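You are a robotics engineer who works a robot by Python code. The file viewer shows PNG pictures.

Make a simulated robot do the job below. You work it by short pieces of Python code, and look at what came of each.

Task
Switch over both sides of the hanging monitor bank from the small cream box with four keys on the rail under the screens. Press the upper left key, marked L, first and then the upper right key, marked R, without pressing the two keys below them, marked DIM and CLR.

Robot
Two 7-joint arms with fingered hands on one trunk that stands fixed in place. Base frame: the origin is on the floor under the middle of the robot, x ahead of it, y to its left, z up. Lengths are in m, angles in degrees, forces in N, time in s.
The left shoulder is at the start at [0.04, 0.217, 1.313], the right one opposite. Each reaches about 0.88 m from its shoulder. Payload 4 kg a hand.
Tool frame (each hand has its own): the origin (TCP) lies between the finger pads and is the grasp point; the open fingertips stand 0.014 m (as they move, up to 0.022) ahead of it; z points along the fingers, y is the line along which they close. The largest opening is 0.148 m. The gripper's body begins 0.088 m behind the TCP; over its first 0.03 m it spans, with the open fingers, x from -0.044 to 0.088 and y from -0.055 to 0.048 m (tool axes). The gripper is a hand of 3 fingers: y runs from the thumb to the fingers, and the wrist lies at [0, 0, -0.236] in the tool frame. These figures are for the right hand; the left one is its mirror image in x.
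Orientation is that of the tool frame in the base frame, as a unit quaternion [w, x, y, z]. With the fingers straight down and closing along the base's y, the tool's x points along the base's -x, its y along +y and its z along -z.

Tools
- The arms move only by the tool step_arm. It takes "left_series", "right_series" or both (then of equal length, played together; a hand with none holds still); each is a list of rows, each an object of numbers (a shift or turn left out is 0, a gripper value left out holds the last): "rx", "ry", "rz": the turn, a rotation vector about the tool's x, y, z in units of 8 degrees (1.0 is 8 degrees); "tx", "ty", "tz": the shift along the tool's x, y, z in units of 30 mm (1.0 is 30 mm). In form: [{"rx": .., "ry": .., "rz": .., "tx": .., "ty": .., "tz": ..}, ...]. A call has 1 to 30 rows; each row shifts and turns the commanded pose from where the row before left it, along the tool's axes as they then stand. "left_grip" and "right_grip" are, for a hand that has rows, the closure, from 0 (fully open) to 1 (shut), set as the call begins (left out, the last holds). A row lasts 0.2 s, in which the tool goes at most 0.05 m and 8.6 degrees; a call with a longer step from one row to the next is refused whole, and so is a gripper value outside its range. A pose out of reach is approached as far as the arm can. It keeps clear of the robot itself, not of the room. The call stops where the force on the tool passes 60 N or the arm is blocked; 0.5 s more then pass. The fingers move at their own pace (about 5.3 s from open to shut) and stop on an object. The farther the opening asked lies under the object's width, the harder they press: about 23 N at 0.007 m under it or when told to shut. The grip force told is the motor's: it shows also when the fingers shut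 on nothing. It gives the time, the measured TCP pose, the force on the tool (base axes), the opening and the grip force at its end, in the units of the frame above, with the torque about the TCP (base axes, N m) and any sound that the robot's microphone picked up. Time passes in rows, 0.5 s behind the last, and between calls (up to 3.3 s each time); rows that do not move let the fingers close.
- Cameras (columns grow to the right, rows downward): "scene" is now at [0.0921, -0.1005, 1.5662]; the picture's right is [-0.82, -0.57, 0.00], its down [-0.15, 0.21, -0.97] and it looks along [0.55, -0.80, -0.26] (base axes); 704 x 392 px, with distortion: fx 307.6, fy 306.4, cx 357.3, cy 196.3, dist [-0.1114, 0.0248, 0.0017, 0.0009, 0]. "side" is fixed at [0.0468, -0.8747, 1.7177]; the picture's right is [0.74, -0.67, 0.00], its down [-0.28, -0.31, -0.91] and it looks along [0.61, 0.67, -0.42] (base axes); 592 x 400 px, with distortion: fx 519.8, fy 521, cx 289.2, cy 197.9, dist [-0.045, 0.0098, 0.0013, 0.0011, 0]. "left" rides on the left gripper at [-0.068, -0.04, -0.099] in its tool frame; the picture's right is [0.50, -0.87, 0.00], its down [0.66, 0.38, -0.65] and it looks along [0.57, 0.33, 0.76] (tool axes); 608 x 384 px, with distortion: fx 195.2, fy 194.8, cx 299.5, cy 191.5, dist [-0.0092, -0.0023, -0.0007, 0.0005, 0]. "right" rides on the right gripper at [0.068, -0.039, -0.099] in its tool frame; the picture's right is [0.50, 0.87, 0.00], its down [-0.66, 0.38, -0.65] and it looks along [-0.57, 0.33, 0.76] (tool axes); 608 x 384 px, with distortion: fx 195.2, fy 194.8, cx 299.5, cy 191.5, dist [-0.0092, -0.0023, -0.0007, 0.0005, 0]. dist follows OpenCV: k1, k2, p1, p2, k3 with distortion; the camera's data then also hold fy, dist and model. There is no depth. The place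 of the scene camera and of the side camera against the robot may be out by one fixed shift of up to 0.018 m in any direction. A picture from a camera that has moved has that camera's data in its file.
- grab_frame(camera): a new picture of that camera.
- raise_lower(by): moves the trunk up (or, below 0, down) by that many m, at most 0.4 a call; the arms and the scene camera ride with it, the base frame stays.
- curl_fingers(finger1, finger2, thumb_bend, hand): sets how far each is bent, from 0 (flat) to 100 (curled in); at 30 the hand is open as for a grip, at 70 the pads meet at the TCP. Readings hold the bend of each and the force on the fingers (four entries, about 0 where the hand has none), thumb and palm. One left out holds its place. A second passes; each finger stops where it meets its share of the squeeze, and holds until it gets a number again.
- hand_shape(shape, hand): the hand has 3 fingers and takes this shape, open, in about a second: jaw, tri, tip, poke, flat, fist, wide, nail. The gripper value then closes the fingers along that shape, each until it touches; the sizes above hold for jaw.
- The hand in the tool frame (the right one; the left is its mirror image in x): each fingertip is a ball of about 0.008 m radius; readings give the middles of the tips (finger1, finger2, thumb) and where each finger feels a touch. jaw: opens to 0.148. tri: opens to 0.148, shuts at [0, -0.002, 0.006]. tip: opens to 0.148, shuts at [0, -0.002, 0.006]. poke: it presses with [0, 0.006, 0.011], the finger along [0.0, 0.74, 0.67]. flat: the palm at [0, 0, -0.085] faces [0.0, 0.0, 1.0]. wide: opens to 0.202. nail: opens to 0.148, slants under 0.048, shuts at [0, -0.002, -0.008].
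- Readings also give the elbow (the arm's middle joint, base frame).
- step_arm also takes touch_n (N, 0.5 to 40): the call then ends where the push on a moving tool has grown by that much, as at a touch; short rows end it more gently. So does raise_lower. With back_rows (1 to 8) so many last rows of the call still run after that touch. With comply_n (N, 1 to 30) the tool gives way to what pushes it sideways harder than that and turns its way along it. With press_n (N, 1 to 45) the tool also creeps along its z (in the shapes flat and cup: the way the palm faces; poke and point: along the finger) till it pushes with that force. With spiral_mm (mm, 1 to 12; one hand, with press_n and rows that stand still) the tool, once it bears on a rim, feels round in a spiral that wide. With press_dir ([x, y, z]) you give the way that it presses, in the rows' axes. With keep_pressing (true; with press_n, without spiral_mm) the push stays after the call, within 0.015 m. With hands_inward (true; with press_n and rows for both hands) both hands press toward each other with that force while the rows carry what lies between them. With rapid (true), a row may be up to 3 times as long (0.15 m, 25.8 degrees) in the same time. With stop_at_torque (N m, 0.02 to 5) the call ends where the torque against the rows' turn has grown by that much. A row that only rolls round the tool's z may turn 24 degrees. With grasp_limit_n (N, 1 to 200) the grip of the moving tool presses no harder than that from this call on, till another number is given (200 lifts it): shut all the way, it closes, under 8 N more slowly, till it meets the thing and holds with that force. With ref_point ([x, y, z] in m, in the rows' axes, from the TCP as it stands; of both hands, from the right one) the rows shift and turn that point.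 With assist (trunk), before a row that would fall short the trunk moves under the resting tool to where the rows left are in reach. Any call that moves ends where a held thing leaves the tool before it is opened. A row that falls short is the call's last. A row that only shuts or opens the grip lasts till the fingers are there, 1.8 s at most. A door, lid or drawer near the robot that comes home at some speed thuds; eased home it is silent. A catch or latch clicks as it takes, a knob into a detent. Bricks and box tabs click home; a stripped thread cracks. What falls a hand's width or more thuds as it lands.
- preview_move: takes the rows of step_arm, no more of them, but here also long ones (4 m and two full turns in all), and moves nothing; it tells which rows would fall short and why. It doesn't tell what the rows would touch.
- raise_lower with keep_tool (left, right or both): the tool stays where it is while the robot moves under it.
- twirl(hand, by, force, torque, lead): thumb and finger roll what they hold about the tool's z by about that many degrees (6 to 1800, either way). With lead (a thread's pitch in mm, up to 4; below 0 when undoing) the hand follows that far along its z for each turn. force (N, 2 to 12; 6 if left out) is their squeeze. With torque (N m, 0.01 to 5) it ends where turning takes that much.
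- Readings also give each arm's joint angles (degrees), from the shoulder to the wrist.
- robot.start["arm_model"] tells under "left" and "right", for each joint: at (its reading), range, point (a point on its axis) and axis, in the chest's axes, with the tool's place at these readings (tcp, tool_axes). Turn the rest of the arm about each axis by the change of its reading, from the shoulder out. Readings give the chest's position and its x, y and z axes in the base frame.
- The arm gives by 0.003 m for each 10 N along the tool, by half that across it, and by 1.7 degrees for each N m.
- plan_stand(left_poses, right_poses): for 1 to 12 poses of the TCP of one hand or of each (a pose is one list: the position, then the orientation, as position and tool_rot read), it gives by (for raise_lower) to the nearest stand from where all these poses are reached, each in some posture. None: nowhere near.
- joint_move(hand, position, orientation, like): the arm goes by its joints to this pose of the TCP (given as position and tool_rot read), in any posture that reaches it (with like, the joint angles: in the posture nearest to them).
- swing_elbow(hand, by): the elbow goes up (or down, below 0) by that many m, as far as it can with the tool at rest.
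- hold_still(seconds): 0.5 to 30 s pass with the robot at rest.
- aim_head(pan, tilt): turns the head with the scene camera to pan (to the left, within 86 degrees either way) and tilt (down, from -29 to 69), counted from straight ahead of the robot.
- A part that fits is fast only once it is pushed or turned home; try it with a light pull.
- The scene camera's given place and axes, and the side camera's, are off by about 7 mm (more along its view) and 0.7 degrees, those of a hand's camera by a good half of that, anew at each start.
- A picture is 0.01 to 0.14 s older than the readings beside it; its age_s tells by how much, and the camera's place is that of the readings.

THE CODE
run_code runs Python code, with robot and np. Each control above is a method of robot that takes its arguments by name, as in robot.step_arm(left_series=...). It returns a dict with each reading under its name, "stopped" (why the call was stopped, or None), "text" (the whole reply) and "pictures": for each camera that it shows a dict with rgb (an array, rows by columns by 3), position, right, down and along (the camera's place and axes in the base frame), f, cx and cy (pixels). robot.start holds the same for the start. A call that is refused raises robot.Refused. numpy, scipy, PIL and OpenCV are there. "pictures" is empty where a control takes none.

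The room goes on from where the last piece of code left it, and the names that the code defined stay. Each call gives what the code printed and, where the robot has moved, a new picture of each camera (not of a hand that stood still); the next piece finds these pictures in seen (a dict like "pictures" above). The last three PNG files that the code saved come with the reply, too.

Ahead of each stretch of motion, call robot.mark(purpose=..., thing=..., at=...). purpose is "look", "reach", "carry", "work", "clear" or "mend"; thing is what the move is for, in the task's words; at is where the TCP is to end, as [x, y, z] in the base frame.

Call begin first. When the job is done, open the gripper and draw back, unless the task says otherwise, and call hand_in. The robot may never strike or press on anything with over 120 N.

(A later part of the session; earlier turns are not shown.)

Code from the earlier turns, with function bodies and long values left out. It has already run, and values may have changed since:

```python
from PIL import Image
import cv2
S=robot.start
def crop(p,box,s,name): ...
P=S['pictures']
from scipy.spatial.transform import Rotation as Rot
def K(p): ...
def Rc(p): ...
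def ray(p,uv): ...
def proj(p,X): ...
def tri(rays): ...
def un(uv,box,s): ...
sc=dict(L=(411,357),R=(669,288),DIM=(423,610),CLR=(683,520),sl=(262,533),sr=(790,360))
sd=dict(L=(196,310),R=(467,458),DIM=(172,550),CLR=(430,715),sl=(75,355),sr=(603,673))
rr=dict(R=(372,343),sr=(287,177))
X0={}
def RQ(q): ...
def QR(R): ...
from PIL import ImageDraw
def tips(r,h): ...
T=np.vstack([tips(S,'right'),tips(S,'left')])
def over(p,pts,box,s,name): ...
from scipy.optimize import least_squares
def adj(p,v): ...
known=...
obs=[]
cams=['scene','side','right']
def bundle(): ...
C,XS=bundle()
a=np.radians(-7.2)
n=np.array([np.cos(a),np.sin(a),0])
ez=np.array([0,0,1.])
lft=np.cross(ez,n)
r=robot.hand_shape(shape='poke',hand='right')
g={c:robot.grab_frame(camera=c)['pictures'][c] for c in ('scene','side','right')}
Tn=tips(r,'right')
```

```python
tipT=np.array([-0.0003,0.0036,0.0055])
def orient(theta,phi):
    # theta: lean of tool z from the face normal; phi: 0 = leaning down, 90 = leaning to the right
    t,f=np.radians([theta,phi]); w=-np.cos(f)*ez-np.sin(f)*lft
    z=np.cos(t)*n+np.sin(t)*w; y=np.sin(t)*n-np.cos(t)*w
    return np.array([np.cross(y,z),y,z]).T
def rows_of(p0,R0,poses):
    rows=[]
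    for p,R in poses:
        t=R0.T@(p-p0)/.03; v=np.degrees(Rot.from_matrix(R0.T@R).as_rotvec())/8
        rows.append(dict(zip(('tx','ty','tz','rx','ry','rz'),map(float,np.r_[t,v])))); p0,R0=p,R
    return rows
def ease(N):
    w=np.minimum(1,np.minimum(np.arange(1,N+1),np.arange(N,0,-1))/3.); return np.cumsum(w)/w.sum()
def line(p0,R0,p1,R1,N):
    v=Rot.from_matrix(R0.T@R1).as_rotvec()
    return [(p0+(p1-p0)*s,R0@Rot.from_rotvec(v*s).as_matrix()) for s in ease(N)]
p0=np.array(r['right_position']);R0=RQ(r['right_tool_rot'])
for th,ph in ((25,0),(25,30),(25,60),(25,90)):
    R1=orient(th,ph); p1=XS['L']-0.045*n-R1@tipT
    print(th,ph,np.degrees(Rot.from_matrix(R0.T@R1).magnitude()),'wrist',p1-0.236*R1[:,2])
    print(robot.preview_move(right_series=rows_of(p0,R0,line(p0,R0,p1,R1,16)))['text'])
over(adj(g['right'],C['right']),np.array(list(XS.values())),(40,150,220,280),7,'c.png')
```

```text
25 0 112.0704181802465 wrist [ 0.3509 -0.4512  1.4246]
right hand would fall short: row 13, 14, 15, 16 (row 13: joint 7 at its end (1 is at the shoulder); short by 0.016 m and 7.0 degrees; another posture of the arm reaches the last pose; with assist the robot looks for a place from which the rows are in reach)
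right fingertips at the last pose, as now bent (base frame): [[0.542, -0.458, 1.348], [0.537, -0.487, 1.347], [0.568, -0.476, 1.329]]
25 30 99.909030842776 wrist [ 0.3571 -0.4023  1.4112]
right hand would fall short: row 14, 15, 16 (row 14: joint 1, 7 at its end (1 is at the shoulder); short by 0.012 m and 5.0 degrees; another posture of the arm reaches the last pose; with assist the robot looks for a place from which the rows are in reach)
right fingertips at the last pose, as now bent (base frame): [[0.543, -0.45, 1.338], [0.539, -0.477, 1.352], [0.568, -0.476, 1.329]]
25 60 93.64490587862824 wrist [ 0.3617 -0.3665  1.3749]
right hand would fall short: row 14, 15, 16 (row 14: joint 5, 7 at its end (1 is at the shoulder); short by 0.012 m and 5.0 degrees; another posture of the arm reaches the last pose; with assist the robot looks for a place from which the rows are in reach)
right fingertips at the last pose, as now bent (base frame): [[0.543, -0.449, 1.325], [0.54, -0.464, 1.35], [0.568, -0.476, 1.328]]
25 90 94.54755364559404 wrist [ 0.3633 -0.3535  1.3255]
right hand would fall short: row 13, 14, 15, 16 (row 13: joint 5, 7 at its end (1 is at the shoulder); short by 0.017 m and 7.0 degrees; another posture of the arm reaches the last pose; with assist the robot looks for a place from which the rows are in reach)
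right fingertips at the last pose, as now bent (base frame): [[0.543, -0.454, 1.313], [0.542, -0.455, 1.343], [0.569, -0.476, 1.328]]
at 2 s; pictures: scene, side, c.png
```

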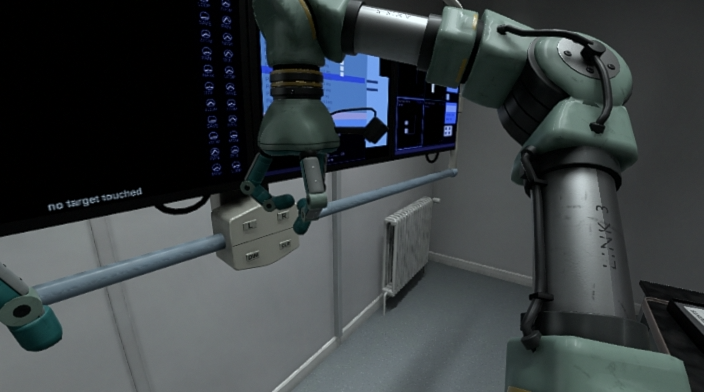

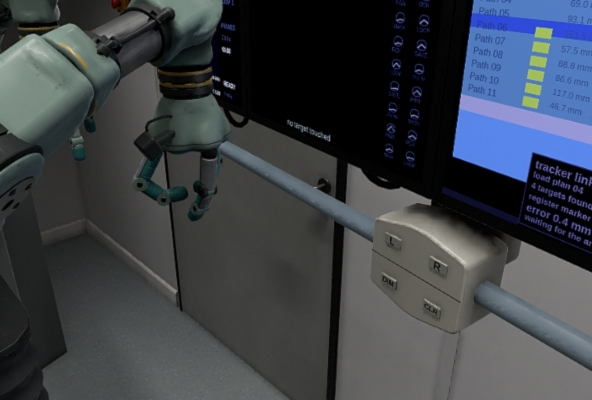

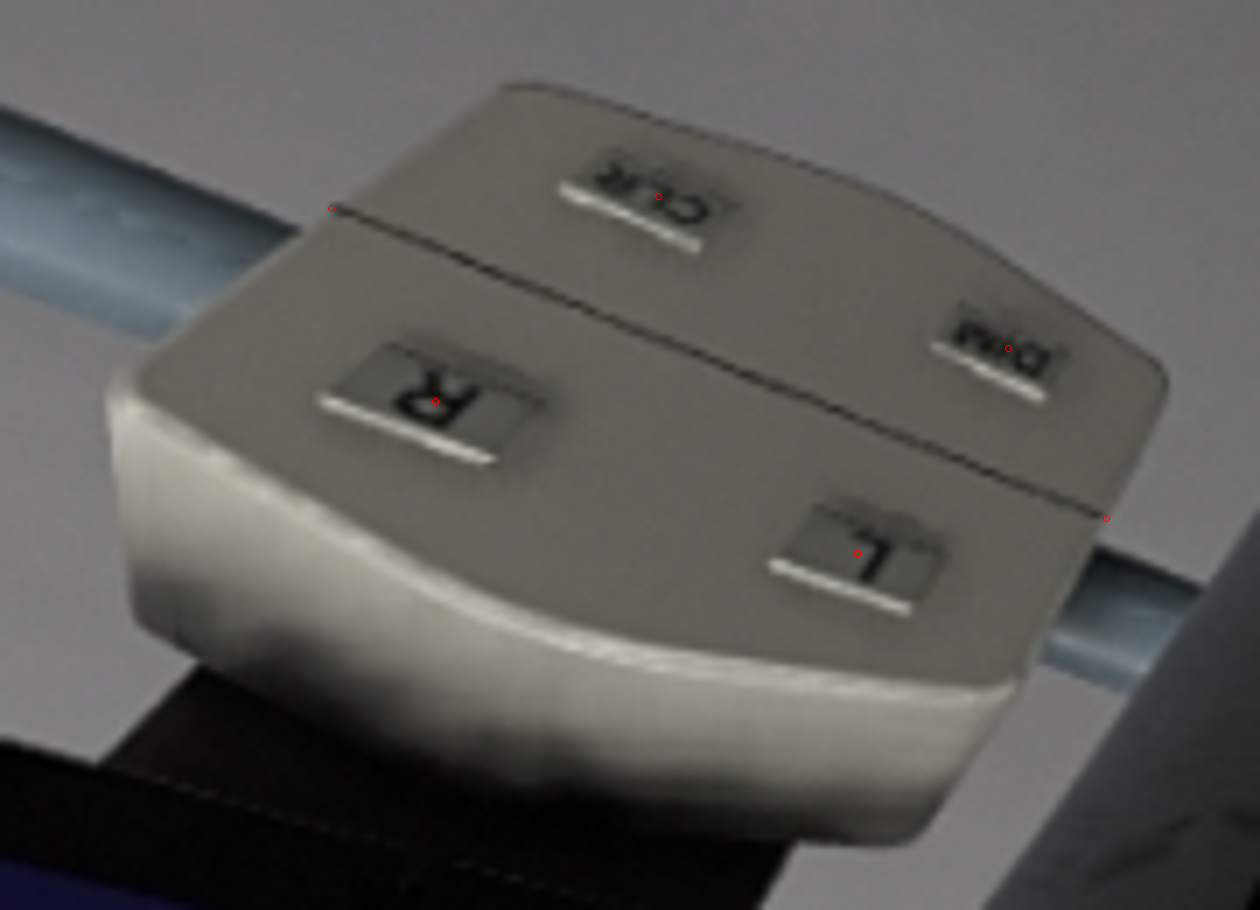

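```python
M=S['arm_model']['right']; cp=np.array(S['chest position']); cA=np.array(S['chest axes']).T
rng=np.array(M['range'])
def fk(q):
    R=np.eye(3);t=np.zeros(3);pts=[];axs=[]
    for i in range(7):
        ax=np.array(M['axis'][i]);ax=ax/np.linalg.norm(ax);pt=np.array(M['point'][i])
        pts.append(cp+cA@(R@pt+t));axs.append(cA@R@ax)
        Ri=Rot.from_rotvec(ax*np.radians(q[i]-M['at'][i])).as_matrix()
        t=R@(pt-Ri@pt)+t;R=R@Ri
    return cp+cA@(R@np.array(M['tcp'])+t),cA@R@np.array(M['tool_axes']).T,np.array(pts),np.array(axs)
def ik(q,p,R,it=8):
    q=np.array(q,float)
    for _ in range(it):
        pp,RR,pts,axs=fk(q)
        e=np.r_[p-pp,.3*Rot.from_matrix(R@RR.T).as_rotvec()]
        J=np.vstack([np.cross(axs,pp-pts).T,.3*axs.T])
        q+=np.degrees(J.T@np.linalg.solve(J@J.T+1e-5*np.eye(6),e))
    return q,np.linalg.norm(e),np.linalg.svd(J)[1][-1]
q0=np.array(r['right_joint angles']); print(fk(q0)[:2])
def full(R1,N=18):
    pL=XS['L']-R1@tipT; pR=XS['R']-R1@tipT
    return line(p0,R0,pL-.045*n,R1,N)+[(pL,R1),(pL-.03*n,R1),((pL+pR)/2-.035*n,R1),(pR-.03*n,R1),(pR,R1),(pR-.045*n,R1),(pR-.09*n,R1)]
for th in (10,25,35):
  for ph in (-30,0,30,60,90,120,150,180):
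    R1=orient(th,ph); ps=full(R1); q=q0; qs=[];sv=[]
    for p,R in ps:
        q,e,s=ik(q,p,R); qs.append(q); sv.append(s)
    print(th,ph,round(np.degrees(Rot.from_matrix(R0.T@R1).magnitude())),np.round(qs[18]),np.round(qs[22]),'sv',round(min(sv),3),'elb',np.round(fk(qs[18])[2][3],2))
    print('    ',robot.preview_move(right_series=rows_of(p0,R0,ps))['text'].split('\n')[0][:170])
```

```text
(array([ 0.3497, -0.37  ,  1.426 ]), array([[-1.    ,  0.0029,  0.0032],
       [ 0.003 ,  1.    ,  0.0018],
       [-0.0032,  0.0018, -1.    ]]))
10 -30 137 [ -28.  105.   24.  110. -175.   32.  294.] [ -20.   98.   19.   98. -147.   16.  268.] sv 0.014 elb [ 0.11 -0.57  1.39]
     right hand would fall short: row 17, 18 (row 17: joint 5, 7 at its end (1 is at the shoulder); short by 0.008 m and 5.0 degrees; another posture of the arm reaches the la
10 0 119 [ -33.  105.   31.  112. -173.   42.  258.] [ -20.  100.   20.  100. -157.   25.  246.] sv 0.041 elb [ 0.12 -0.56  1.39]
     right hand would fall short: row 14, 15, 16, 17, 18, 19 (row 14: joint 7 at its end (1 is at the shoulder); short by 0.016 m and 7.0 degrees; another posture of the arm r
10 30 104 [ -37.  107.   34.  114. -180.   52.  230.] [ -27.  100.   27.  104. -169.   35.  221.] sv 0.046 elb [ 0.13 -0.56  1.4 ]
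     right hand would fall short: row 15, 16, 17, 18, 19 (row 15: joint 7 at its end (1 is at the shoulder); short by 0.015 m and 6.0 degrees; another posture of the arm reach
10 60 94 [ -40.  109.   34.  116. -190.   60.  205.] [ -31.  100.   28.  106. -183.   42.  201.] sv 0.049 elb [ 0.14 -0.56  1.4 ]
     right hand would fall short: row 16, 17, 18 (row 16: joint 5, 7 at its end (1 is at the shoulder); short by 0.012 m and 5.0 degrees; another posture of the arm reaches th
10 90 91 [ -42.  110.   32.  116. -201.   66.  182.] [ -33.  101.   27.  107. -197.   46.  183.] sv 0.045 elb [ 0.15 -0.56  1.4 ]
     right hand would fall short: row 15, 16, 17, 18, 19 (row 15: joint 5 at its end (1 is at the shoulder); short by 0.014 m and 5.0 degrees; another posture of the arm reach
10 120 96 [ -42.  110.   29.  116. -212.   67.  160.] [ -33.  102.   22.  106. -211.   47.  166.] sv 0.037 elb [ 0.15 -0.55  1.4 ]
     right hand would fall short: row 14, 15, 16, 17, 18, 19 (row 14: joint 5 at its end (1 is at the shoulder); short by 0.011 m and 4.0 degrees; another posture of the arm r
10 150 107 [ -41.  110.   24.  114. -221.   65.  139.] [ -29.  104.   12.  104. -226.   48.  153.] sv 0.036 elb [ 0.15 -0.56  1.4 ]
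     right hand would fall short: row 13, 14, 15, 16, 17, 18, 19 (row 13: joint 5 at its end (1 is at the shoulder); short by 0.007 m and 3.0 degrees; another posture of the a
10 180 123 [ -38.  109.   19.  112. -227.   59.  118.] [  38.   84.  -38.  101. -215.   27.  105.] sv 0.024 elb [ 0.14 -0.56  1.4 ]
     right hand would fall short: row 13, 14, 15, 16, 17, 18, 19, 23, 25 (row 13: joint 5 at its end (1 is at the shoulder); short by 0.015 m and 7.0 degrees; another posture 
25 -30 128 [ -30.  105.   34.  100. -111.   30.  234.] [-27. 102.  31.  86. -80.  31. 197.] sv 0.043 elb [ 0.12 -0.56  1.4 ]
     every row is in reach
25 0 112 [ -33.  109.   39.  105. -136.   48.  225.] [ -28.  104.   35.   94. -119.   41.  204.] sv 0.06 elb [ 0.13 -0.56  1.42]
     right hand would fall short: row 14, 15, 16, 17, 18, 19 (row 14: joint 7 at its end (1 is at the shoulder); short by 0.006 m and 3.0 degrees; another posture of the arm r
25 30 100 [ -37.  114.   40.  111. -158.   65.  212.] [ -32.  106.   36.  102. -149.   53.  200.] sv 0.081 elb [ 0.16 -0.54  1.43]
     right hand would fall short: row 16, 17, 18, 19 (row 16: joint 1, 7 at its end (1 is at the shoulder); short by 0.015 m and 6.0 degrees; another posture of the arm reache
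25 60 94 [ -41.  119.   36.  115. -179.   80.  197.] [ -36.  109.   33.  108. -175.   65.  192.] sv 0.072 elb [ 0.18 -0.53  1.44]
     right hand would fall short: row 16, 17, 18 (row 16: joint 5, 7 at its end (1 is at the shoulder); short by 0.015 m and 6.0 degrees; another posture of the arm reaches th
25 90 95 [ -45.  123.   30.  117. -201.   93.  180.] [ -39.  112.   26.  110. -200.   76.  181.] sv 0.05 elb [ 0.21 -0.51  1.45]
     right hand would fall short: row 14, 15, 16, 17, 18 (row 14: joint 5, 7 at its end (1 is at the shoulder); short by 0.006 m and 3.0 degrees; another posture of the arm re
25 120 102 [ -48.  126.   22.  116. -222.  102.  161.] [ -42.  115.   17.  108. -222.   83.  169.] sv 0.02 elb [ 0.22 -0.51  1.44]
     right hand would fall short: row 13, 14, 15, 16, 17, 18, 19 (row 13: joint 5 at its end (1 is at the shoulder); short by 0.013 m and 5.0 degrees; another posture of the a
25 150 116 [ -51.  124.   17.  112. -240.  101.  142.] [ -45.  116.   10.  103. -241.   85.  155.] sv 0.055 elb [ 0.22 -0.52  1.42]
     right hand would fall short: row 12, 13, 14, 15, 16, 17, 18, 19, 22, 23 (row 12: joint 5 at its end (1 is at the shoulder); short by 0.011 m and 5.0 degrees; another post
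25 180 133 [ -50.  118.   15.  107. -253.   88.  126.] [ -46.  112.   10.   95. -259.   76.  143.] sv 0.045 elb [ 0.19 -0.54  1.4 ]
     right hand would fall short: row 11, 12, 13, 14, 15, 16, 17, 18, 19, 23, 24, 25 (row 11: joint 5 at its end (1 is at the shoulder); short by 0.004 m and 2.0 degrees; anot
35 -30 123 [-33. 108.  39.  91. -85.  40. 205.] [-34. 106.  39.  76. -68.  47. 178.] sv 0.058 elb [ 0.13 -0.56  1.41]
     every row is in reach
35 0 108 [ -33.  114.   41.   98. -119.   55.  209.] [ -31.  109.   39.   87. -107.   52.  189.] sv 0.071 elb [ 0.15 -0.54  1.44]
     right hand would fall short: row 15, 16, 17, 18 (row 15: joint 7 at its end (1 is at the shoulder); short by 0.013 m and 5.0 degrees; another posture of the arm reaches t
35 30 98 [ -36.  120.   41.  106. -146.   72.  205.] [ -33.  113.   38.   97. -140.   63.  193.] sv 0.092 elb [ 0.18 -0.52  1.46]
     right hand would fall short: row 17, 18, 19 (row 17: joint 1, 7 at its end (1 is at the shoulder); short by 0.01 m and 4.0 degrees; another posture of the arm reaches the
35 60 94 [ -41.  127.   35.  111. -171.   89.  196.] [ -37.  117.   32.  105. -170.   77.  190.] sv 0.09 elb [ 0.21 -0.5   1.48]
     right hand would fall short: row 16, 17, 18 (row 16: joint 5, 7 at its end (1 is at the shoulder); short by 0.012 m and 5.0 degrees; another posture of the arm reaches th
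35 90 98 [ -45.  135.   26.  114. -195.  106.  183.] [ -41.  123.   22.  109. -197.   91.  183.] sv 0.083 elb [ 0.25 -0.47  1.48]
     right hand would fall short: row 14, 15, 16, 17, 18 (row 14: joint 5, 7 at its end (1 is at the shoulder); short by 0.006 m and 3.0 degrees; another posture of the arm re
35 120 107 [ -51.  140.   15.  112. -220.  121.  165.] [ -47.  130.   10.  106. -221.  105.  173.] sv 0.075 elb [ 0.28 -0.44  1.47]
     right hand would fall short: row 13, 14, 15, 16, 17, 18, 21, 22 (row 13: joint 2, 5, 7 at its end (1 is at the shoulder); short by 0.014 m and 6.0 degrees; another postur
35 150 122 [ -56.  142.    4.  107. -243.  131.  145.] [ -54.  136.   -4.   99. -242.  118.  160.] sv 0.062 elb [ 0.3  -0.44  1.45]
     right hand would fall short: row 11, 12, 13, 14, 15, 16, 17, 18, 19, 22, 23, 24, 25 (row 11: joint 5 at its end (1 is at the shoulder); short by 0.004 m and 2.0 degrees; 
35 180 140 [ -57.  129.    7.  100. -264.  116.  125.] [ -56.  126.   -0.   88. -264.  110.  142.] sv 0.069 elb [ 0.25 -0.5   1.41]
     right hand would fall short: row 11, 12, 13, 14, 15, 16, 17, 18, 19, 20, 21, 22, 23, 24, 25 (row 11: joint 5 at its end (1 is at the shoulder); short by 0.014 m and 8.0 d
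at 2 s; pictures: scene, side
```

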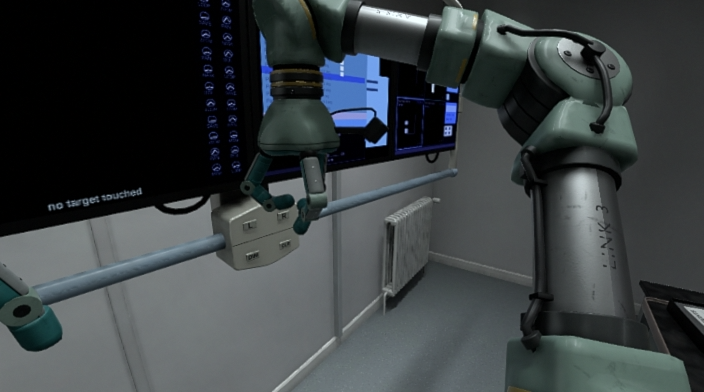

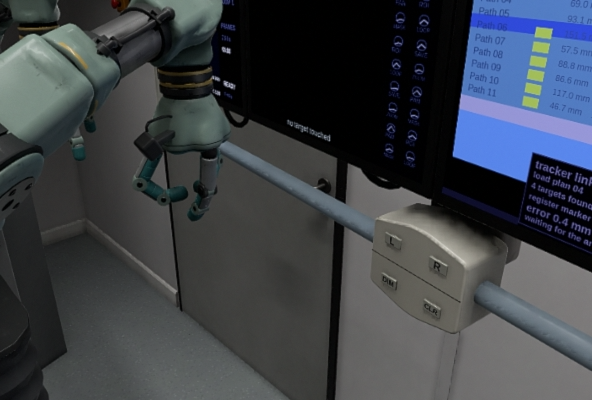

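```python
from scipy.optimize import minimize
def best(p,R,qs,margin=8):
    def f(q):
        pp,RR,_,_=fk(q); return np.r_[(p-pp)*1000,300*Rot.from_matrix(R@RR.T).as_rotvec(),(q-q0)*.01]
    o=least_squares(f,np.clip(qs,rng[:,0]+margin+1,rng[:,1]-margin-1),bounds=(rng[:,0]+margin,rng[:,1]-margin))
    return o.x,np.linalg.norm(o.fun[:6])
kn=np.array([[.036,.021,-.021],[-.036,.021,-.021],[.059,.034,-.042],[-.059,.034,-.042]])
for th,ph,ro in [(25,-15,0),(25,-30,0),(25,-45,0),(30,-30,0),(30,-45,0),(25,-30,-20),(25,-30,-40),(25,-30,20),(25,-15,-30),(25,0,-30),(20,-30,-30),(20,-30,-50),(25,-45,-30),(25,-45,-50),(20,-45,-60),(15,-30,-60)]:
    R1=orient(th,ph)@Rot.from_euler('z',ro,degrees=True).as_matrix(); ps=full(R1); q=q0
    for p,R in ps[:18]: q,e,s=ik(q,p,R)
    d=R1.T@n
    qb,e=best(*ps[17],q); qc,e2=best(*ps[22],qb)
    print(th,ph,ro,'turn',round(np.degrees(Rot.from_matrix(R0.T@R1).magnitude())),'d',np.round(d,2),'clear',round(tipT@d-(kn@d).max(),4),'free',np.round(q),'lim',np.round(qb),round(e,1),np.round(qc),np.round(fk(qb)[2][3],2))
    print('    ',robot.preview_move(right_series=rows_of(p0,R0,ps))['text'].split('\n')[0][:130])
```

```text
25 -15 0 turn 120 d [-0.    0.42  0.91] clear 0.0167 free [ -24.   99.   38.  112. -129.   50.  225.] lim [ -7. 132. -13. 112.   5. -12. 149.] 0.0 [-15. 124.  -7.  90. -15.   6. 153.] [ 0.1  -0.49  1.55]
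     right hand would fall short: row 14, 15, 16, 17, 18, 19 (row 14: joint 7 at its end (1 is at the shoulder); short by 0.013 m and 6
25 -30 0 turn 128 d [0.   0.42 0.91] clear 0.0167 free [ -23.   96.   36.  109. -119.   42.  230.] lim [ -4. 124. -11. 109.   3.  -6. 154.] 0.0 [-15. 116.   0.  86. -23.  14. 162.] [ 0.08 -0.52  1.51]
     every row is in reach
25 -45 0 turn 137 d [0.   0.42 0.91] clear 0.0167 free [ -22.   93.   35.  107. -108.   35.  235.] lim [ -2. 116. -10. 107.   2.  -1. 159.] 0.0 [-17. 109.   7.  83. -20.  21. 164.] [ 0.07 -0.55  1.47]
     every row is in reach
30 -30 0 turn 126 d [-0.    0.5   0.87] clear 0.0142 free [ -23.   98.   37.  105. -107.   45.  220.] lim [ -6. 127. -11. 105.  -3.   4. 157.] 0.0 [-17. 116.   5.  81. -31.  25. 164.] [ 0.09 -0.51  1.52]
     every row is in reach
30 -45 0 turn 134 d [0.   0.5  0.87] clear 0.0142 free [-23.  95.  36. 103. -94.  38. 221.] lim [ -3. 118.  -9. 103.  -4.   9. 161.] 0.0 [-22. 109.  14.  77. -26.  31. 164.] [ 0.08 -0.54  1.48]
     every row is in reach
25 -30 -20 turn 113 d [-0.14  0.4   0.91] clear 0.0119 free [ -24.   95.   37.  109. -118.   43.  210.] lim [ -5. 125. -12. 109.  -6.  -6. 143.] 0.0 [-16. 110.   9.  86. -53.  19. 164.] [ 0.09 -0.52  1.51]
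     right hand would fall short: row 15, 16, 17, 18 (row 15: joint 7 at its end (1 is at the shoulder); short by 0.012 m and 5.0 degre
25 -30 -40 turn 99 d [-0.27  0.32  0.91] clear 0.0087 free [ -24.   95.   38.  109. -118.   43.  189.] lim [ -58.   93.   76.  100. -101.   47.  164.] 37.0 [-29. 101.  35.  86. -81.  32. 156.] [ 0.09 -0.58  1.33]
     right hand would fall short: row 16, 17, 18 (row 16: joint 7 at its end (1 is at the shoulder); short by 0.003 m and 1.0 degrees; 
25 -30 20 turn 144 d [0.14 0.4  0.91] clear 0.0119 free [ -21.   96.   35.  109. -119.   42.  251.] lim [ -4. 124. -11. 109.  13.  -6. 164.] 0.0 [-15. 119.  -4.  86.  -2.  14. 164.] [ 0.08 -0.52  1.51]
     every row is in reach
25 -15 -30 turn 98 d [-0.21  0.37  0.91] clear 0.0101 free [ -25.   98.   39.  111. -129.   50.  195.] lim [ -58.   95.   79.  101. -110.   56.  164.] 49.5 [ -58.   98.   73.   88. -107.   46.  164.] [ 0.1  -0.58  1.34]
     right hand would fall short: row 16, 17, 18 (row 16: joint 7 at its end (1 is at the shoulder); short by 0.007 m and 3.0 degrees; 
25 0 -30 turn 91 d [-0.21  0.37  0.91] clear 0.0101 free [ -26.  101.   39.  114. -139.   57.  189.] lim [ -58.   97.   81.  107. -128.   66.  164.] 39.4 [ -58.   99.   73.   93. -123.   51.  164.] [ 0.11 -0.58  1.35]
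     right hand would fall short: row 17, 18 (row 17: joint 7 at its end (1 is at the shoulder); short by 0.007 m and 2.0 degrees; anot
20 -30 -30 turn 109 d [-0.17  0.3   0.94] clear 0.0136 free [ -24.   94.   36.  113. -131.   41.  211.] lim [ -4. 122. -12. 113.  -4. -15. 133.] 0.0 [-13. 113.  -1.  90. -29.   5. 140.] [ 0.08 -0.53  1.5 ]
     right hand would fall short: row 15, 16, 17, 18 (row 15: joint 7 at its end (1 is at the shoulder); short by 0.008 m and 3.0 degre
20 -30 -50 turn 96 d [-0.26  0.22  0.94] clear 0.0117 free [ -24.   94.   36.  112. -131.   40.  191.] lim [ -58.   92.   75.  105. -109.   42.  164.] 36.6 [-31.  98.  37.  90. -94.  27. 160.] [ 0.08 -0.58  1.33]
     right hand would fall short: row 17, 18 (row 17: joint 7 at its end (1 is at the shoulder); short by 0.011 m and 4.0 degrees; anot
25 -45 -30 turn 115 d [-0.21  0.37  0.91] clear 0.0101 free [ -24.   93.   37.  107. -108.   35.  204.] lim [ -2. 116. -10. 107. -13.  -0. 143.] 0.0 [-26. 102.  27.  83. -53.  27. 156.] [ 0.07 -0.55  1.47]
     every row is in reach
25 -45 -50 turn 101 d [-0.32  0.27  0.91] clear 0.0077 free [ -24.   92.   37.  107. -107.   35.  183.] lim [ -2. 116. -10. 107. -23.  -0. 133.] 0.0 [-29. 101.  31.  82. -57.  28. 138.] [ 0.07 -0.55  1.47]
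     right hand would fall short: row 17, 18 (row 17: joint 7 at its end (1 is at the shoulder); short by 0.007 m and 3.0 degrees; anot
20 -45 -60 turn 99 d [-0.3   0.17  0.94] clear 0.0114 free [ -23.   91.   35.  111. -123.   33.  189.] lim [  33.   52.   18.  111. -145.   87.  143.] 0.0 [  39.   58.   13.   87. -131.   77.  130.] [ 0.18 -0.51  1.15]
     right hand would fall short: row 17, 18 (row 17: joint 7 at its end (1 is at the shoulder); short by 0.011 m and 4.0 degrees; anot
15 -30 -60 turn 95 d [-0.22  0.13  0.97] clear 0.0153 free [ -23.   92.   34.  115. -145.   39.  193.] lim [ -58.   90.   73.  108. -118.   38.  164.] 39.1 [ -52.   95.   60.   94. -112.   26.  164.] [ 0.07 -0.58  1.32]
     right hand would fall short: row 16, 17, 18 (row 16: joint 7 at its end (1 is at the shoulder); short by 0.003 m and 1.0 degrees;
at 2 s; pictures: scene, side
```

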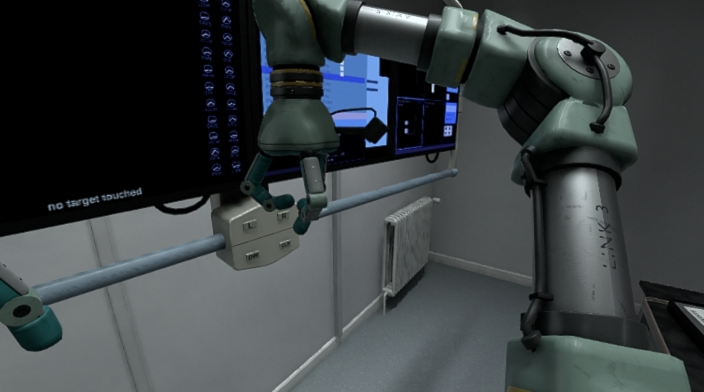

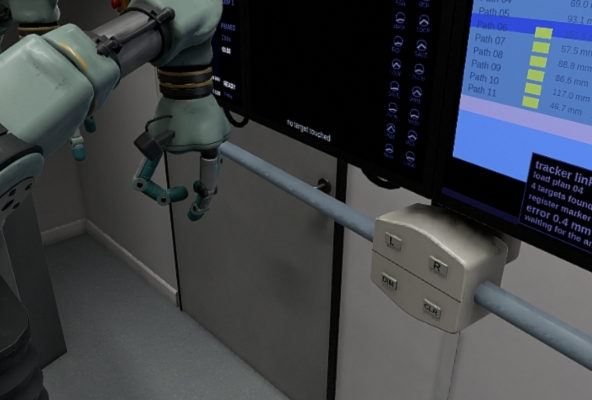

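```python
for th,ph in [(25,-30),(25,0),(20,0),(25,20),(25,45),(20,45),(25,70),(25,90),(20,90),(25,120)]:
    R1=orient(th,ph); ps=full(R1)
    qb,e=best(*ps[17],np.array([-7,132,-13,112,15,-25,140.]),12); qc,e2=best(*ps[22],qb,12)
    way=np.array([fk(q0+(qb-q0)*s)[0] for s in np.linspace(0,1,21)])
    u=(way[-1]-way[0]);u/=np.linalg.norm(u)
    dev=np.linalg.norm(np.cross(way-way[0],u),axis=1).max()
    print(th,ph,np.round(qb),round(e,1),np.round(qc),round(e2,1),'sv',round(ik(qb,*ps[17])[2],3),round(ik(qc,*ps[22])[2],3),'elb',np.round(fk(qb)[2][3],2),'dev',round(dev,3),'len',round(np.linalg.norm(np.diff(way,axis=0),axis=1).sum(),3),'maxdepth',round(((way-XS['L'])@n).max(),3))
```

```text
25 -30 [ -4. 124. -11. 109.   3.  -6. 154.] 0.0 [-15. 116.  -0.  86. -21.  14. 160.] 0.0 sv 0.102 0.075 elb [ 0.08 -0.52  1.51] dev 0.091 len 0.335 maxdepth -0.052
25 0 [ -9. 135. -11. 115.  23. -22. 125.] 0.0 [-16. 131. -12.  94.  -7.  -3. 143.] 0.0 sv 0.097 0.093 elb [ 0.11 -0.48  1.56] dev 0.135 len 0.403 maxdepth -0.049
20 0 [ -9. 133. -11. 117.  10. -29. 139.] 0.0 [-15. 126.  -9.  97.  -3. -10. 137.] 0.0 sv 0.1 0.096 elb [ 0.11 -0.49  1.55] dev 0.124 len 0.383 maxdepth -0.05
25 20 [-12. 135.  -5. 118.  37. -39. 105.] 0.0 [-18. 135. -11.  99.  20. -18. 109.] 0.0 sv 0.09 0.1 elb [ 0.12 -0.48  1.56] dev 0.169 len 0.467 maxdepth -0.041
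25 45 [-18. 135.   1. 123.  41. -61.  93.] 0.0 [-21. 135.  -7. 105.  27. -40.  92.] 0.0 sv 0.092 0.102 elb [ 0.15 -0.47  1.55] dev 0.195 len 0.517 maxdepth -0.029
20 45 [-17. 135.  -3. 124.  29. -59. 101.] 0.0 [-21. 135. -11. 106.  11. -40. 106.] 0.0 sv 0.093 0.103 elb [ 0.14 -0.48  1.55] dev 0.177 len 0.478 maxdepth -0.034
25 70 [-25. 135.   5. 126.  40. -82.  84.] 0.0 [-26. 135.  -4. 109.  25. -60.  83.] 0.0 sv 0.089 0.104 elb [ 0.18 -0.47  1.54] dev 0.212 len 0.547 maxdepth -0.017
25 90 [-32. 135.   6. 127.  38. -97.  77.] 0.0 [-31. 127.   4. 110.  22. -75.  65.] 0.0 sv 0.084 0.098 elb [ 0.2  -0.47  1.52] dev 0.217 len 0.557 maxdepth -0.007
20 90 [-29. 130.   5. 127.  29. -90.  71.] 0.0 [-29. 121.   5. 110.  14. -67.  58.] 0.0 sv 0.083 0.095 elb [ 0.18 -0.5   1.51] dev 0.201 len 0.527 maxdepth -0.016
25 120 [ -53.  113.   35.  125.   18. -105.   31.] 0.0 [-48. 110.  29. 108.   4. -80.  28.] 0.0 sv 0.076 0.088 elb [ 0.18 -0.55  1.39] dev 0.231 len 0.591 maxdepth -0.004
at 2 s; pictures: none, as the robot has not moved
```

```python
R1=orient(25,-36)
pL=XS['L']-R1@tipT; pR=XS['R']-R1@tipT
ps=line(p0,R0,pL-.032*n,R1,21)
rest=[(pL,R1),(pL-.03*n,R1),(pR-.03*n,R1),(pR,R1),(pR-.04*n,R1),(pR-.12*n,R1)]
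t=robot.preview_move(right_series=rows_of(p0,R0,ps+rest))['text'];print(t)
def show(r):
    print(r['stopped'])
    print('\n'.join(l for l in r['text'].split('\n') if not l.startswith('left_')))
if t.startswith('every row'):
    robot.mark(purpose="reach",thing="upper left key L",at=list(map(float,ps[-1][0])))
    r1=robot.step_arm(right_series=rows_of(p0,R0,ps)); show(r1); print(ps[-1][0],QR(R1))
```

```text
every row is in reach
right fingertips at the last pose, as now bent (base frame): [[0.456, -0.546, 1.352], [0.453, -0.569, 1.334], [0.485, -0.551, 1.328]]
None
clock: 7.5
right_position: [0.5741, -0.4775, 1.3281]
right_tool_rot: [0.213, 0.711, 0.407, 0.533]
right_contact_force: [0.2, -0.1, -0.5]
right_torque: [0.02, -0.01, 0.02]
right_opening: 0.0002
right_finger_force: 0.1
right_shape: poke
right_bend: [78.0, 78.0, 89.0]
right_finger forces: [0.0, 0.0, 0.0, 0.0, 0.0, 0.1]
right_fingertips: [[0.0167, 0.0099, -0.0325], [-0.0167, 0.0091, -0.0322], [-0.0002, -0.0002, 0.0067]]
right_joint angles: [-5.5, 122.7, -9.1, 107.5, -13.8, -4.1, 173.7]
right_elbow: [0.0835, -0.5275, 1.501]
right joints allow a turn about the tool's z of: [90.0, -360.0]
trunk travel left (down, up): [-0.483, 0.023]
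chest position: [0.0039, -0.003, 1.3113]
chest axes: [[1.0, 0.0, -0.0032], [0.0, 1.0, 0.0022], [0.0032, -0.0022, 1.0]]
head pan, tilt: [-55.5, 14.9]
[ 0.5761 -0.4792  1.3252] [np.float64(0.21095586460237176), np.float64(0.7114745119444611), np.float64(0.40590232420387007), np.float64(0.5334275445167348)]
at 7 s; pictures: scene, right, side
```

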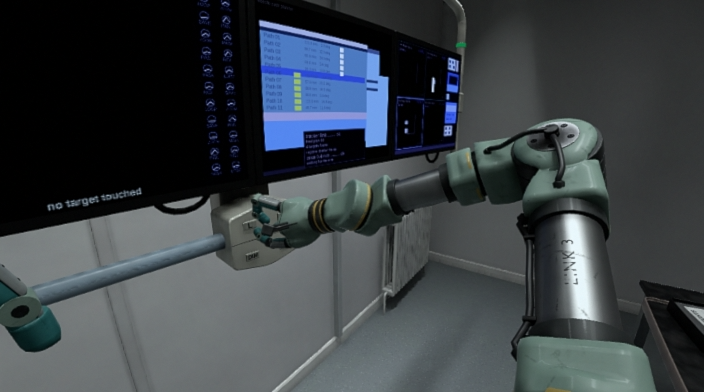

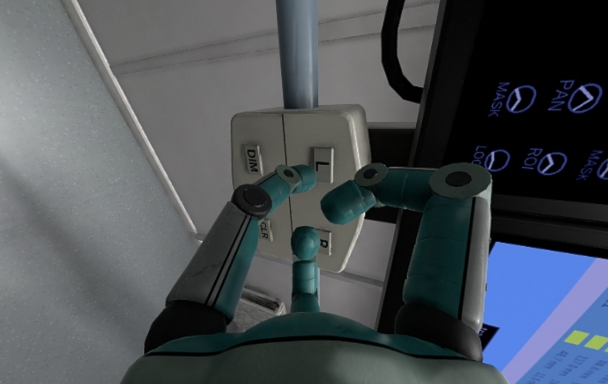

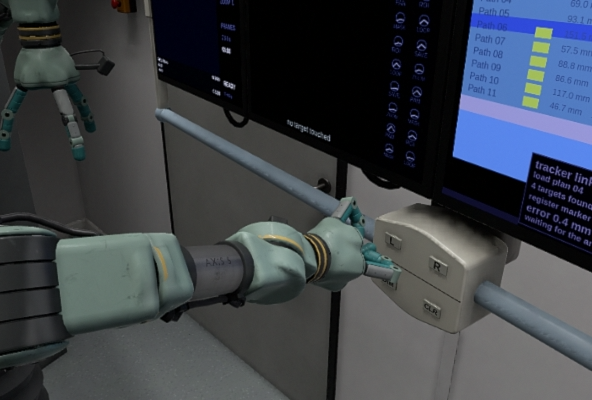

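```python
g1=dict(seen)
Tn=tips(r1,'right'); print(Tn)
pts=np.vstack([list(XS.values()),Tn])
over(adj(g1['right'],C['right']),pts,(220,95,380,280),6,'a.png')
over(adj(g1['side'],C['side']),pts,(320,180,480,340),6,'b.png')
over(adj(g1['scene'],C['scene']),pts,(200,180,320,280),8,'c.png')
```

```text
[[ 0.549  -0.474   1.3562]
 [ 0.5456 -0.5004  1.336 ]
 [ 0.5802 -0.4767  1.3255]]
at 7 s; pictures: a.png, b.png, c.png
```

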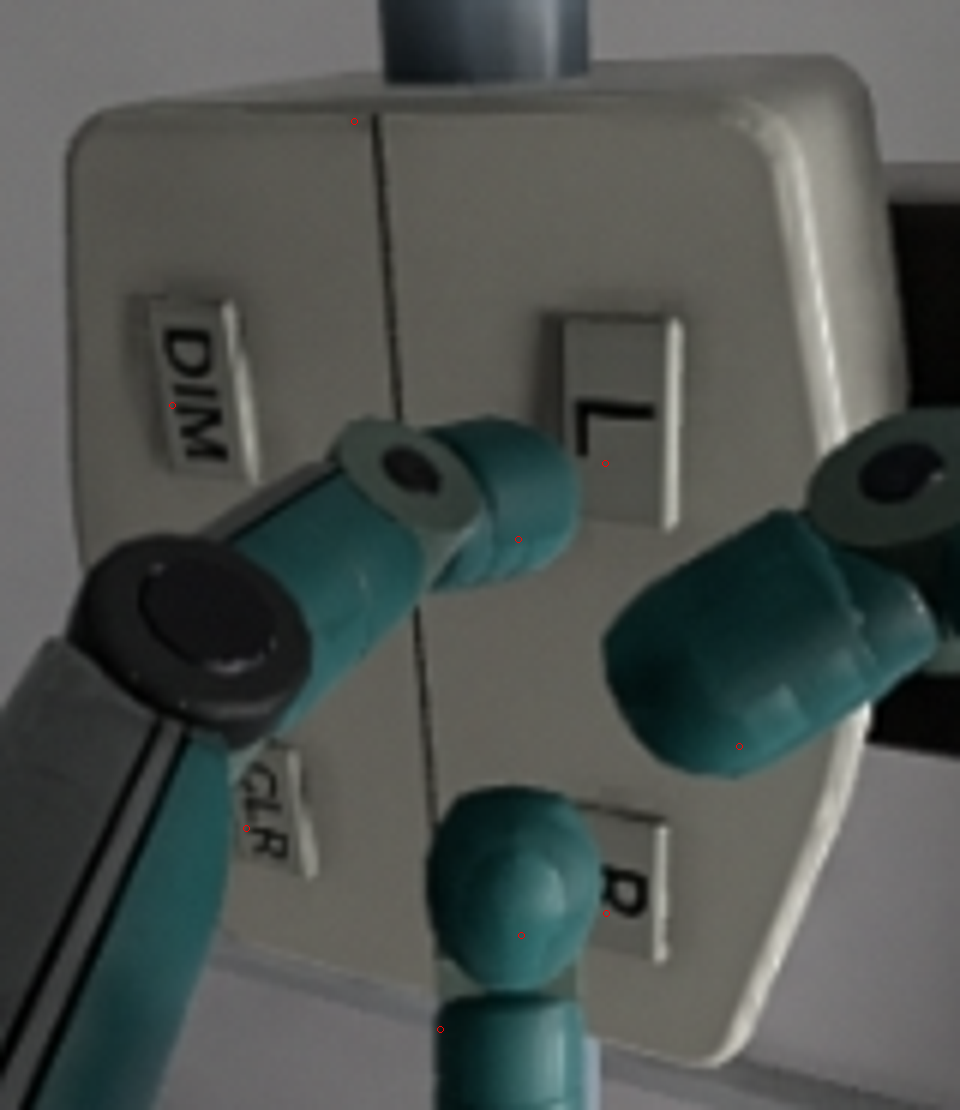

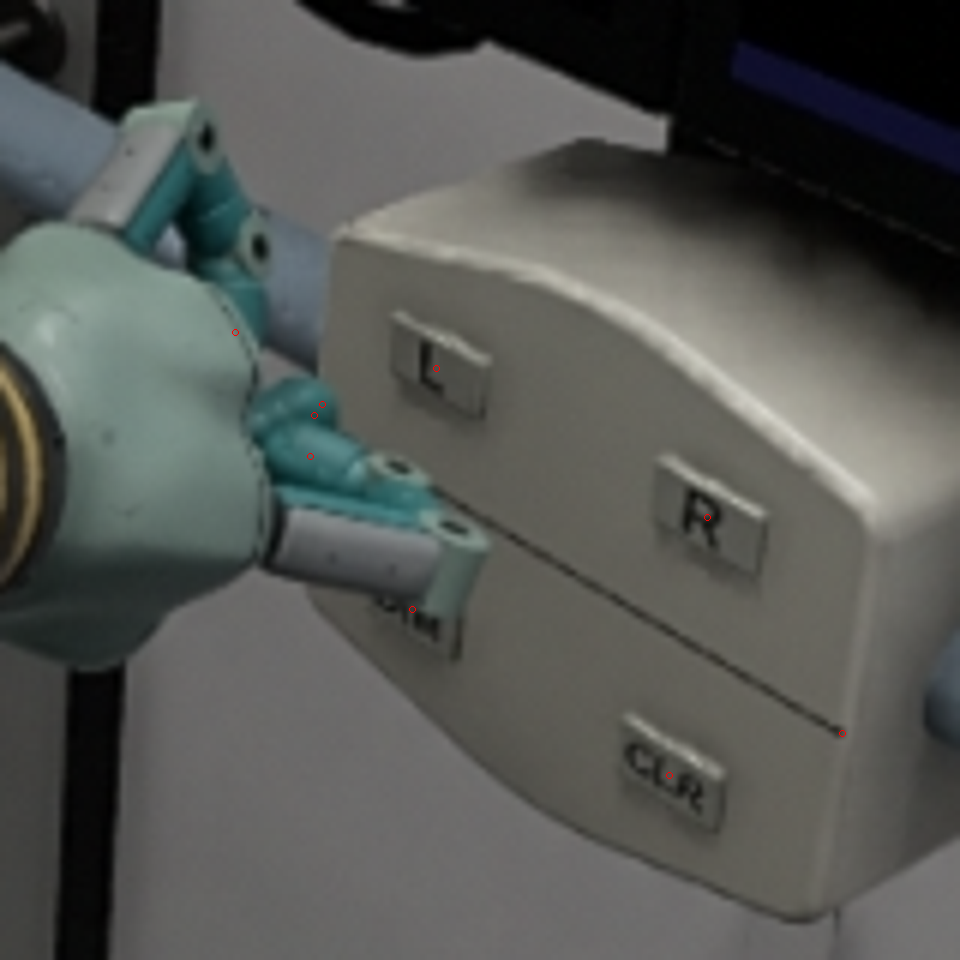

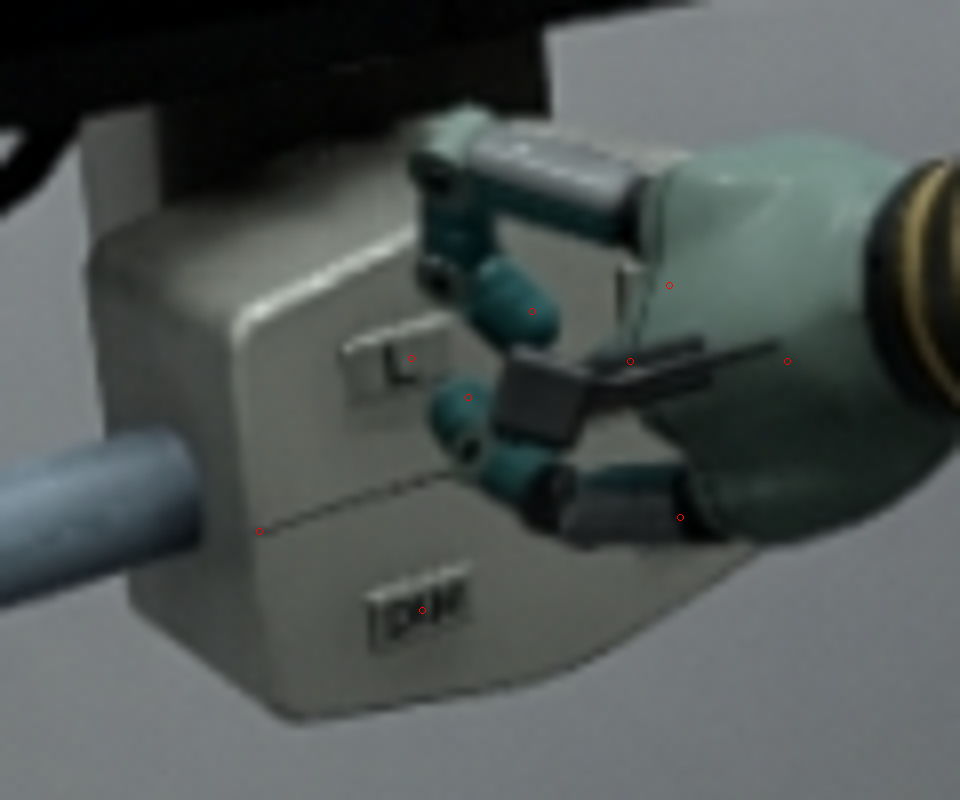

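```python
obs=[o for o in obs if not (o[0]=='scene' and o[2]=='L')]
obs.append(('scene',P['scene'],'L',un((402,360),(200,180),8),.5))
for k,uv in dict(L=(613,421),DIM=(197,388),R=(607,884),sl=(376,116)).items(): obs.append(('right',g1['right'],k,un(uv,(220,95),6),.8))
for k,uv in dict(L=(860,556),DIM=(1002,349),CLR=(652,198),sl=(1105,518)).items(): obs.append(('right',g['right'],k,un(uv,(40,150),7),.6))
known+=[('right',g1['right'],Tn[2],un((508,503),(220,95),6),2),('right',g1['right'],Tn[1],un((514,895),(220,95),6),3),
 ('scene',g1['scene'],Tn[2],un((464,407),(200,180),8),.8),('side',g1['side'],Tn[2],un((308,408),(320,180),6),1.)]
C,XS=bundle()
for k in 'LR':
    d=XS[k]-Tn[2]; print(k,d@n,d@lft,d[2])
```

```text
res [ 0.7  0.6  1.5 -0.7  0.3 -0.4  0.2  0.9 -0.   0.3  0.7  0.2 -0.9 -0.
 -0.4 -0.2 -1.  -0.3  1.9  0.6 -1.3 -1.5  0.6  0.9 -0.6  1.2  1.4 -0.6
 -1.2  0.8 -0.4 -0.5 -0.3  0.6  0.1 -1.5 -1.  -0.6  0.8 -1.8  0.8  2.
  0.3  1.3  1.8 -0.7 -0.   0.3  0.3 -0.8 -0.3 -0.   0.2  0.4 -0.1 -0.
  0.3 -0.5 -0.2 -0.6  0.   0.2 -0.1 -0.6 -0.2  0.3 -0.7  0.7 -0.3  0.1
  0.5 -0.3 -0.7  0.1 -0.4  0.9 -0.2  1.1 -0.7  0.4  0.9  0.3 -0.4 -0.6
  0.6  0.3  0.2  0.3  0.3 -0.2 -1.1 -0. ]
{'scene': array([ 0.0066,  0.0065,  0.0147, -0.0072,  0.0034, -0.0041]), 'side': array([ 0.0021,  0.0089, -0.0002,  0.0026,  0.0066,  0.0017]), 'right': array([-0.0034, -0.0001, -0.0016, -0.0015, -0.006 , -0.0019])}
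L [ 0.6217 -0.4843  1.3246] [0.0015 0.0008 0.0008]
R [ 0.611  -0.5696  1.3243] [0.0013 0.001  0.0008]
DIM [ 0.6223 -0.4838  1.2525] [0.0015 0.0008 0.0012]
CLR [ 0.6111 -0.5695  1.252 ] [0.0016 0.0011 0.0013]
sl [ 0.6292 -0.4421  1.2896] [0.0017 0.0007 0.0011]
sr [ 0.6074 -0.6122  1.2889] [0.0016 0.0012 0.0011]
L 0.04210254559010879 -0.0023907446614652938 -0.0009072840087369638
R 0.04216181410708959 -0.08837754156256293 -0.001277212144263018
at 7 s; pictures: none, as the robot has not moved
```

```python
def shifts(R,ds): return [dict(zip(('tx','ty','tz'),map(float,R.T@d/.03))) for d in ds]
Rm=RQ(r1['right_tool_rot']); d=XS['L']-Tn[2]; lat=d-(d@n)*n
ds=[n*.0048+lat/5]*5+[n*.0035,n*.002]+[n*.0012]*14+[-n*.006,-n*.01,-n*.008]
print(robot.preview_move(right_series=shifts(Rm,ds))['text'])
robot.mark(purpose="work",thing="upper left key L",at=list(map(float,np.array(r1['right_position'])+d-.005*n)))
r2=robot.step_arm(right_series=shifts(Rm,ds),touch_n=6,back_rows=3); show(r2)
d2=XS['L']-tips(r2,'right')[2]; print(d2@n,d2@lft,d2[2])
```

```text
every row is in reach
right fingertips at the last pose, as now bent (base frame): [[0.572, -0.479, 1.354], [0.569, -0.505, 1.334], [0.603, -0.481, 1.325]]
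None
clock: 12.1
right_position: [0.5852, -0.48, 1.3274]
right_tool_rot: [0.214, 0.711, 0.406, 0.532]
right_contact_force: [-0.4, 0.6, 0.5]
right_torque: [0.01, 0.0, -0.03]
right_opening: 0.0002
right_finger_force: 0.1
right_shape: poke
right_bend: [78.0, 78.0, 89.0]
right_finger forces: [0.0, 0.0, 0.0, 0.1, 0.0, 0.0]
right_fingertips: [[0.0167, 0.0099, -0.0325], [-0.0167, 0.0091, -0.0322], [-0.0002, -0.0002, 0.0067]]
right_joint angles: [-8.5, 122.3, -6.4, 104.9, -12.4, -3.0, 171.7]
right_elbow: [0.0997, -0.5281, 1.499]
right joints allow a turn about the tool's z of: [100.0, -360.0]
a touch in row 15; it went on from row 22
trunk travel left (down, up): [-0.483, 0.023]
chest position: [0.0037, -0.0031, 1.3113]
chest axes: [[1.0, 0.0, -0.003], [0.0, 1.0, 0.0022], [0.003, -0.0022, 1.0]]
head pan, tilt: [-55.5, 14.9]
heard: click
0.030772206845975068 -0.0012811636882789025 -0.00020520446235017253
at 12 s; pictures: scene, right, side
```

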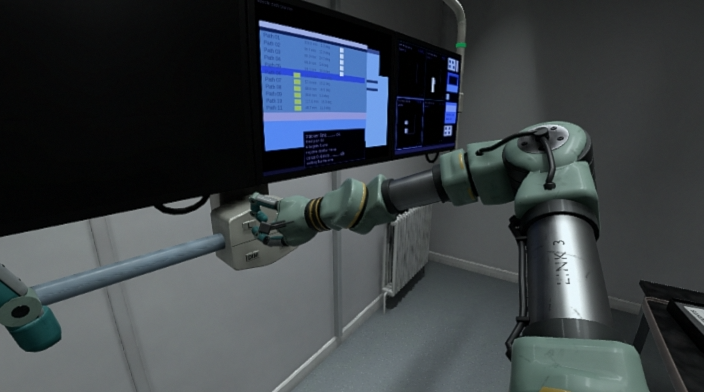

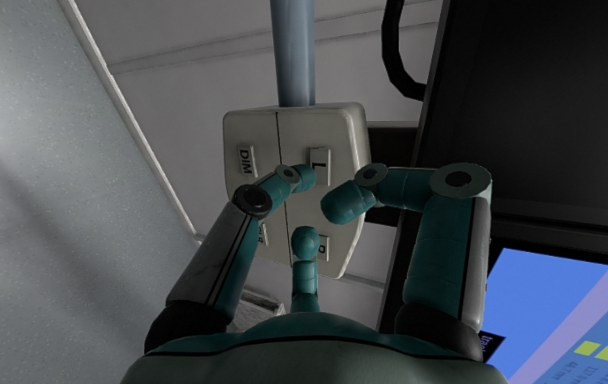

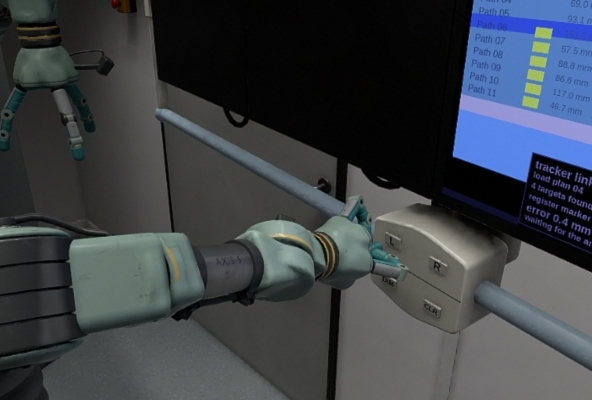

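```python
Rm=RQ(r2['right_tool_rot']); d=XS['R']-tips(r2,'right')[2]; lat=d-(d@n)*n
s=np.r_[0,ease(6)]; way=np.outer(s,lat)+np.outer(s**3,n*(d@n-.023))
mv=list(np.diff(way,axis=0))
pr=[n*.0045,n*.0035,n*.002]+[n*.0012]*11+[-n*.006,-n*.01,-n*.01]
t=robot.preview_move(right_series=shifts(Rm,mv+pr))['text'];print(t)
if t.startswith('every row'):
    robot.mark(purpose="reach",thing="upper right key R",at=list(map(float,np.array(r2['right_position'])+way[-1])))
    r3=robot.step_arm(right_series=shifts(Rm,mv))
    d=XS['R']-tips(r3,'right')[2]; lat=d-(d@n)*n; print(r3['stopped'],d@n,d@lft,d[2])
    if r3['stopped'] is None and np.linalg.norm(lat)<.004:
        pr[0]=pr[0]+lat/2; pr[1]=pr[1]+lat/2
        robot.mark(purpose="work",thing="upper right key R",at=list(map(float,np.array(r3['right_position'])+d-.006*n)))
        r4=robot.step_arm(right_series=shifts(RQ(r3['right_tool_rot']),pr),touch_n=6,back_rows=3); show(r4)
        d2=XS['R']-tips(r4,'right')[2]; print(d2@n,d2@lft,d2[2])
```

```text
every row is in reach
right fingertips at the last pose, as now bent (base frame): [[0.556, -0.565, 1.353], [0.552, -0.591, 1.333], [0.586, -0.567, 1.324]]
None 0.02230416559702218 0.0010184435281002703 0.0010239156522116044
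None
clock: 17.1
right_position: [0.5695, -0.5658, 1.3278]
right_tool_rot: [0.215, 0.71, 0.406, 0.533]
right_contact_force: [-0.2, 0.2, 0.2]
right_torque: [-0.01, -0.01, -0.01]
right_opening: 0.0002
right_finger_force: 0.1
right_shape: poke
right_bend: [78.0, 78.0, 90.0]
right_finger forces: [0.0, 0.0, 0.0, 0.0, 0.0, 0.1]
right_fingertips: [[0.0167, 0.0099, -0.0325], [-0.0167, 0.0091, -0.0322], [-0.0007, 0.001, 0.0068]]
right_joint angles: [-2.9, 116.3, -12.2, 91.7, -3.1, 14.4, 147.4]
right_elbow: [0.0789, -0.547, 1.4637]
right joints allow a turn about the tool's z of: [90.0, -360.0]
a touch in row 8; it went on from row 15
trunk travel left (down, up): [-0.482, 0.023]
chest position: [0.0043, -0.0031, 1.313]
chest axes: [[1.0, 0.0001, -0.0027], [-0.0001, 1.0, 0.0024], [0.0027, -0.0024, 1.0]]
head pan, tilt: [-55.5, 14.9]
heard: click
0.03505394297651785 0.0008410521653809954 -0.0015557284017388984
at 17 s; pictures: scene, right, side
```

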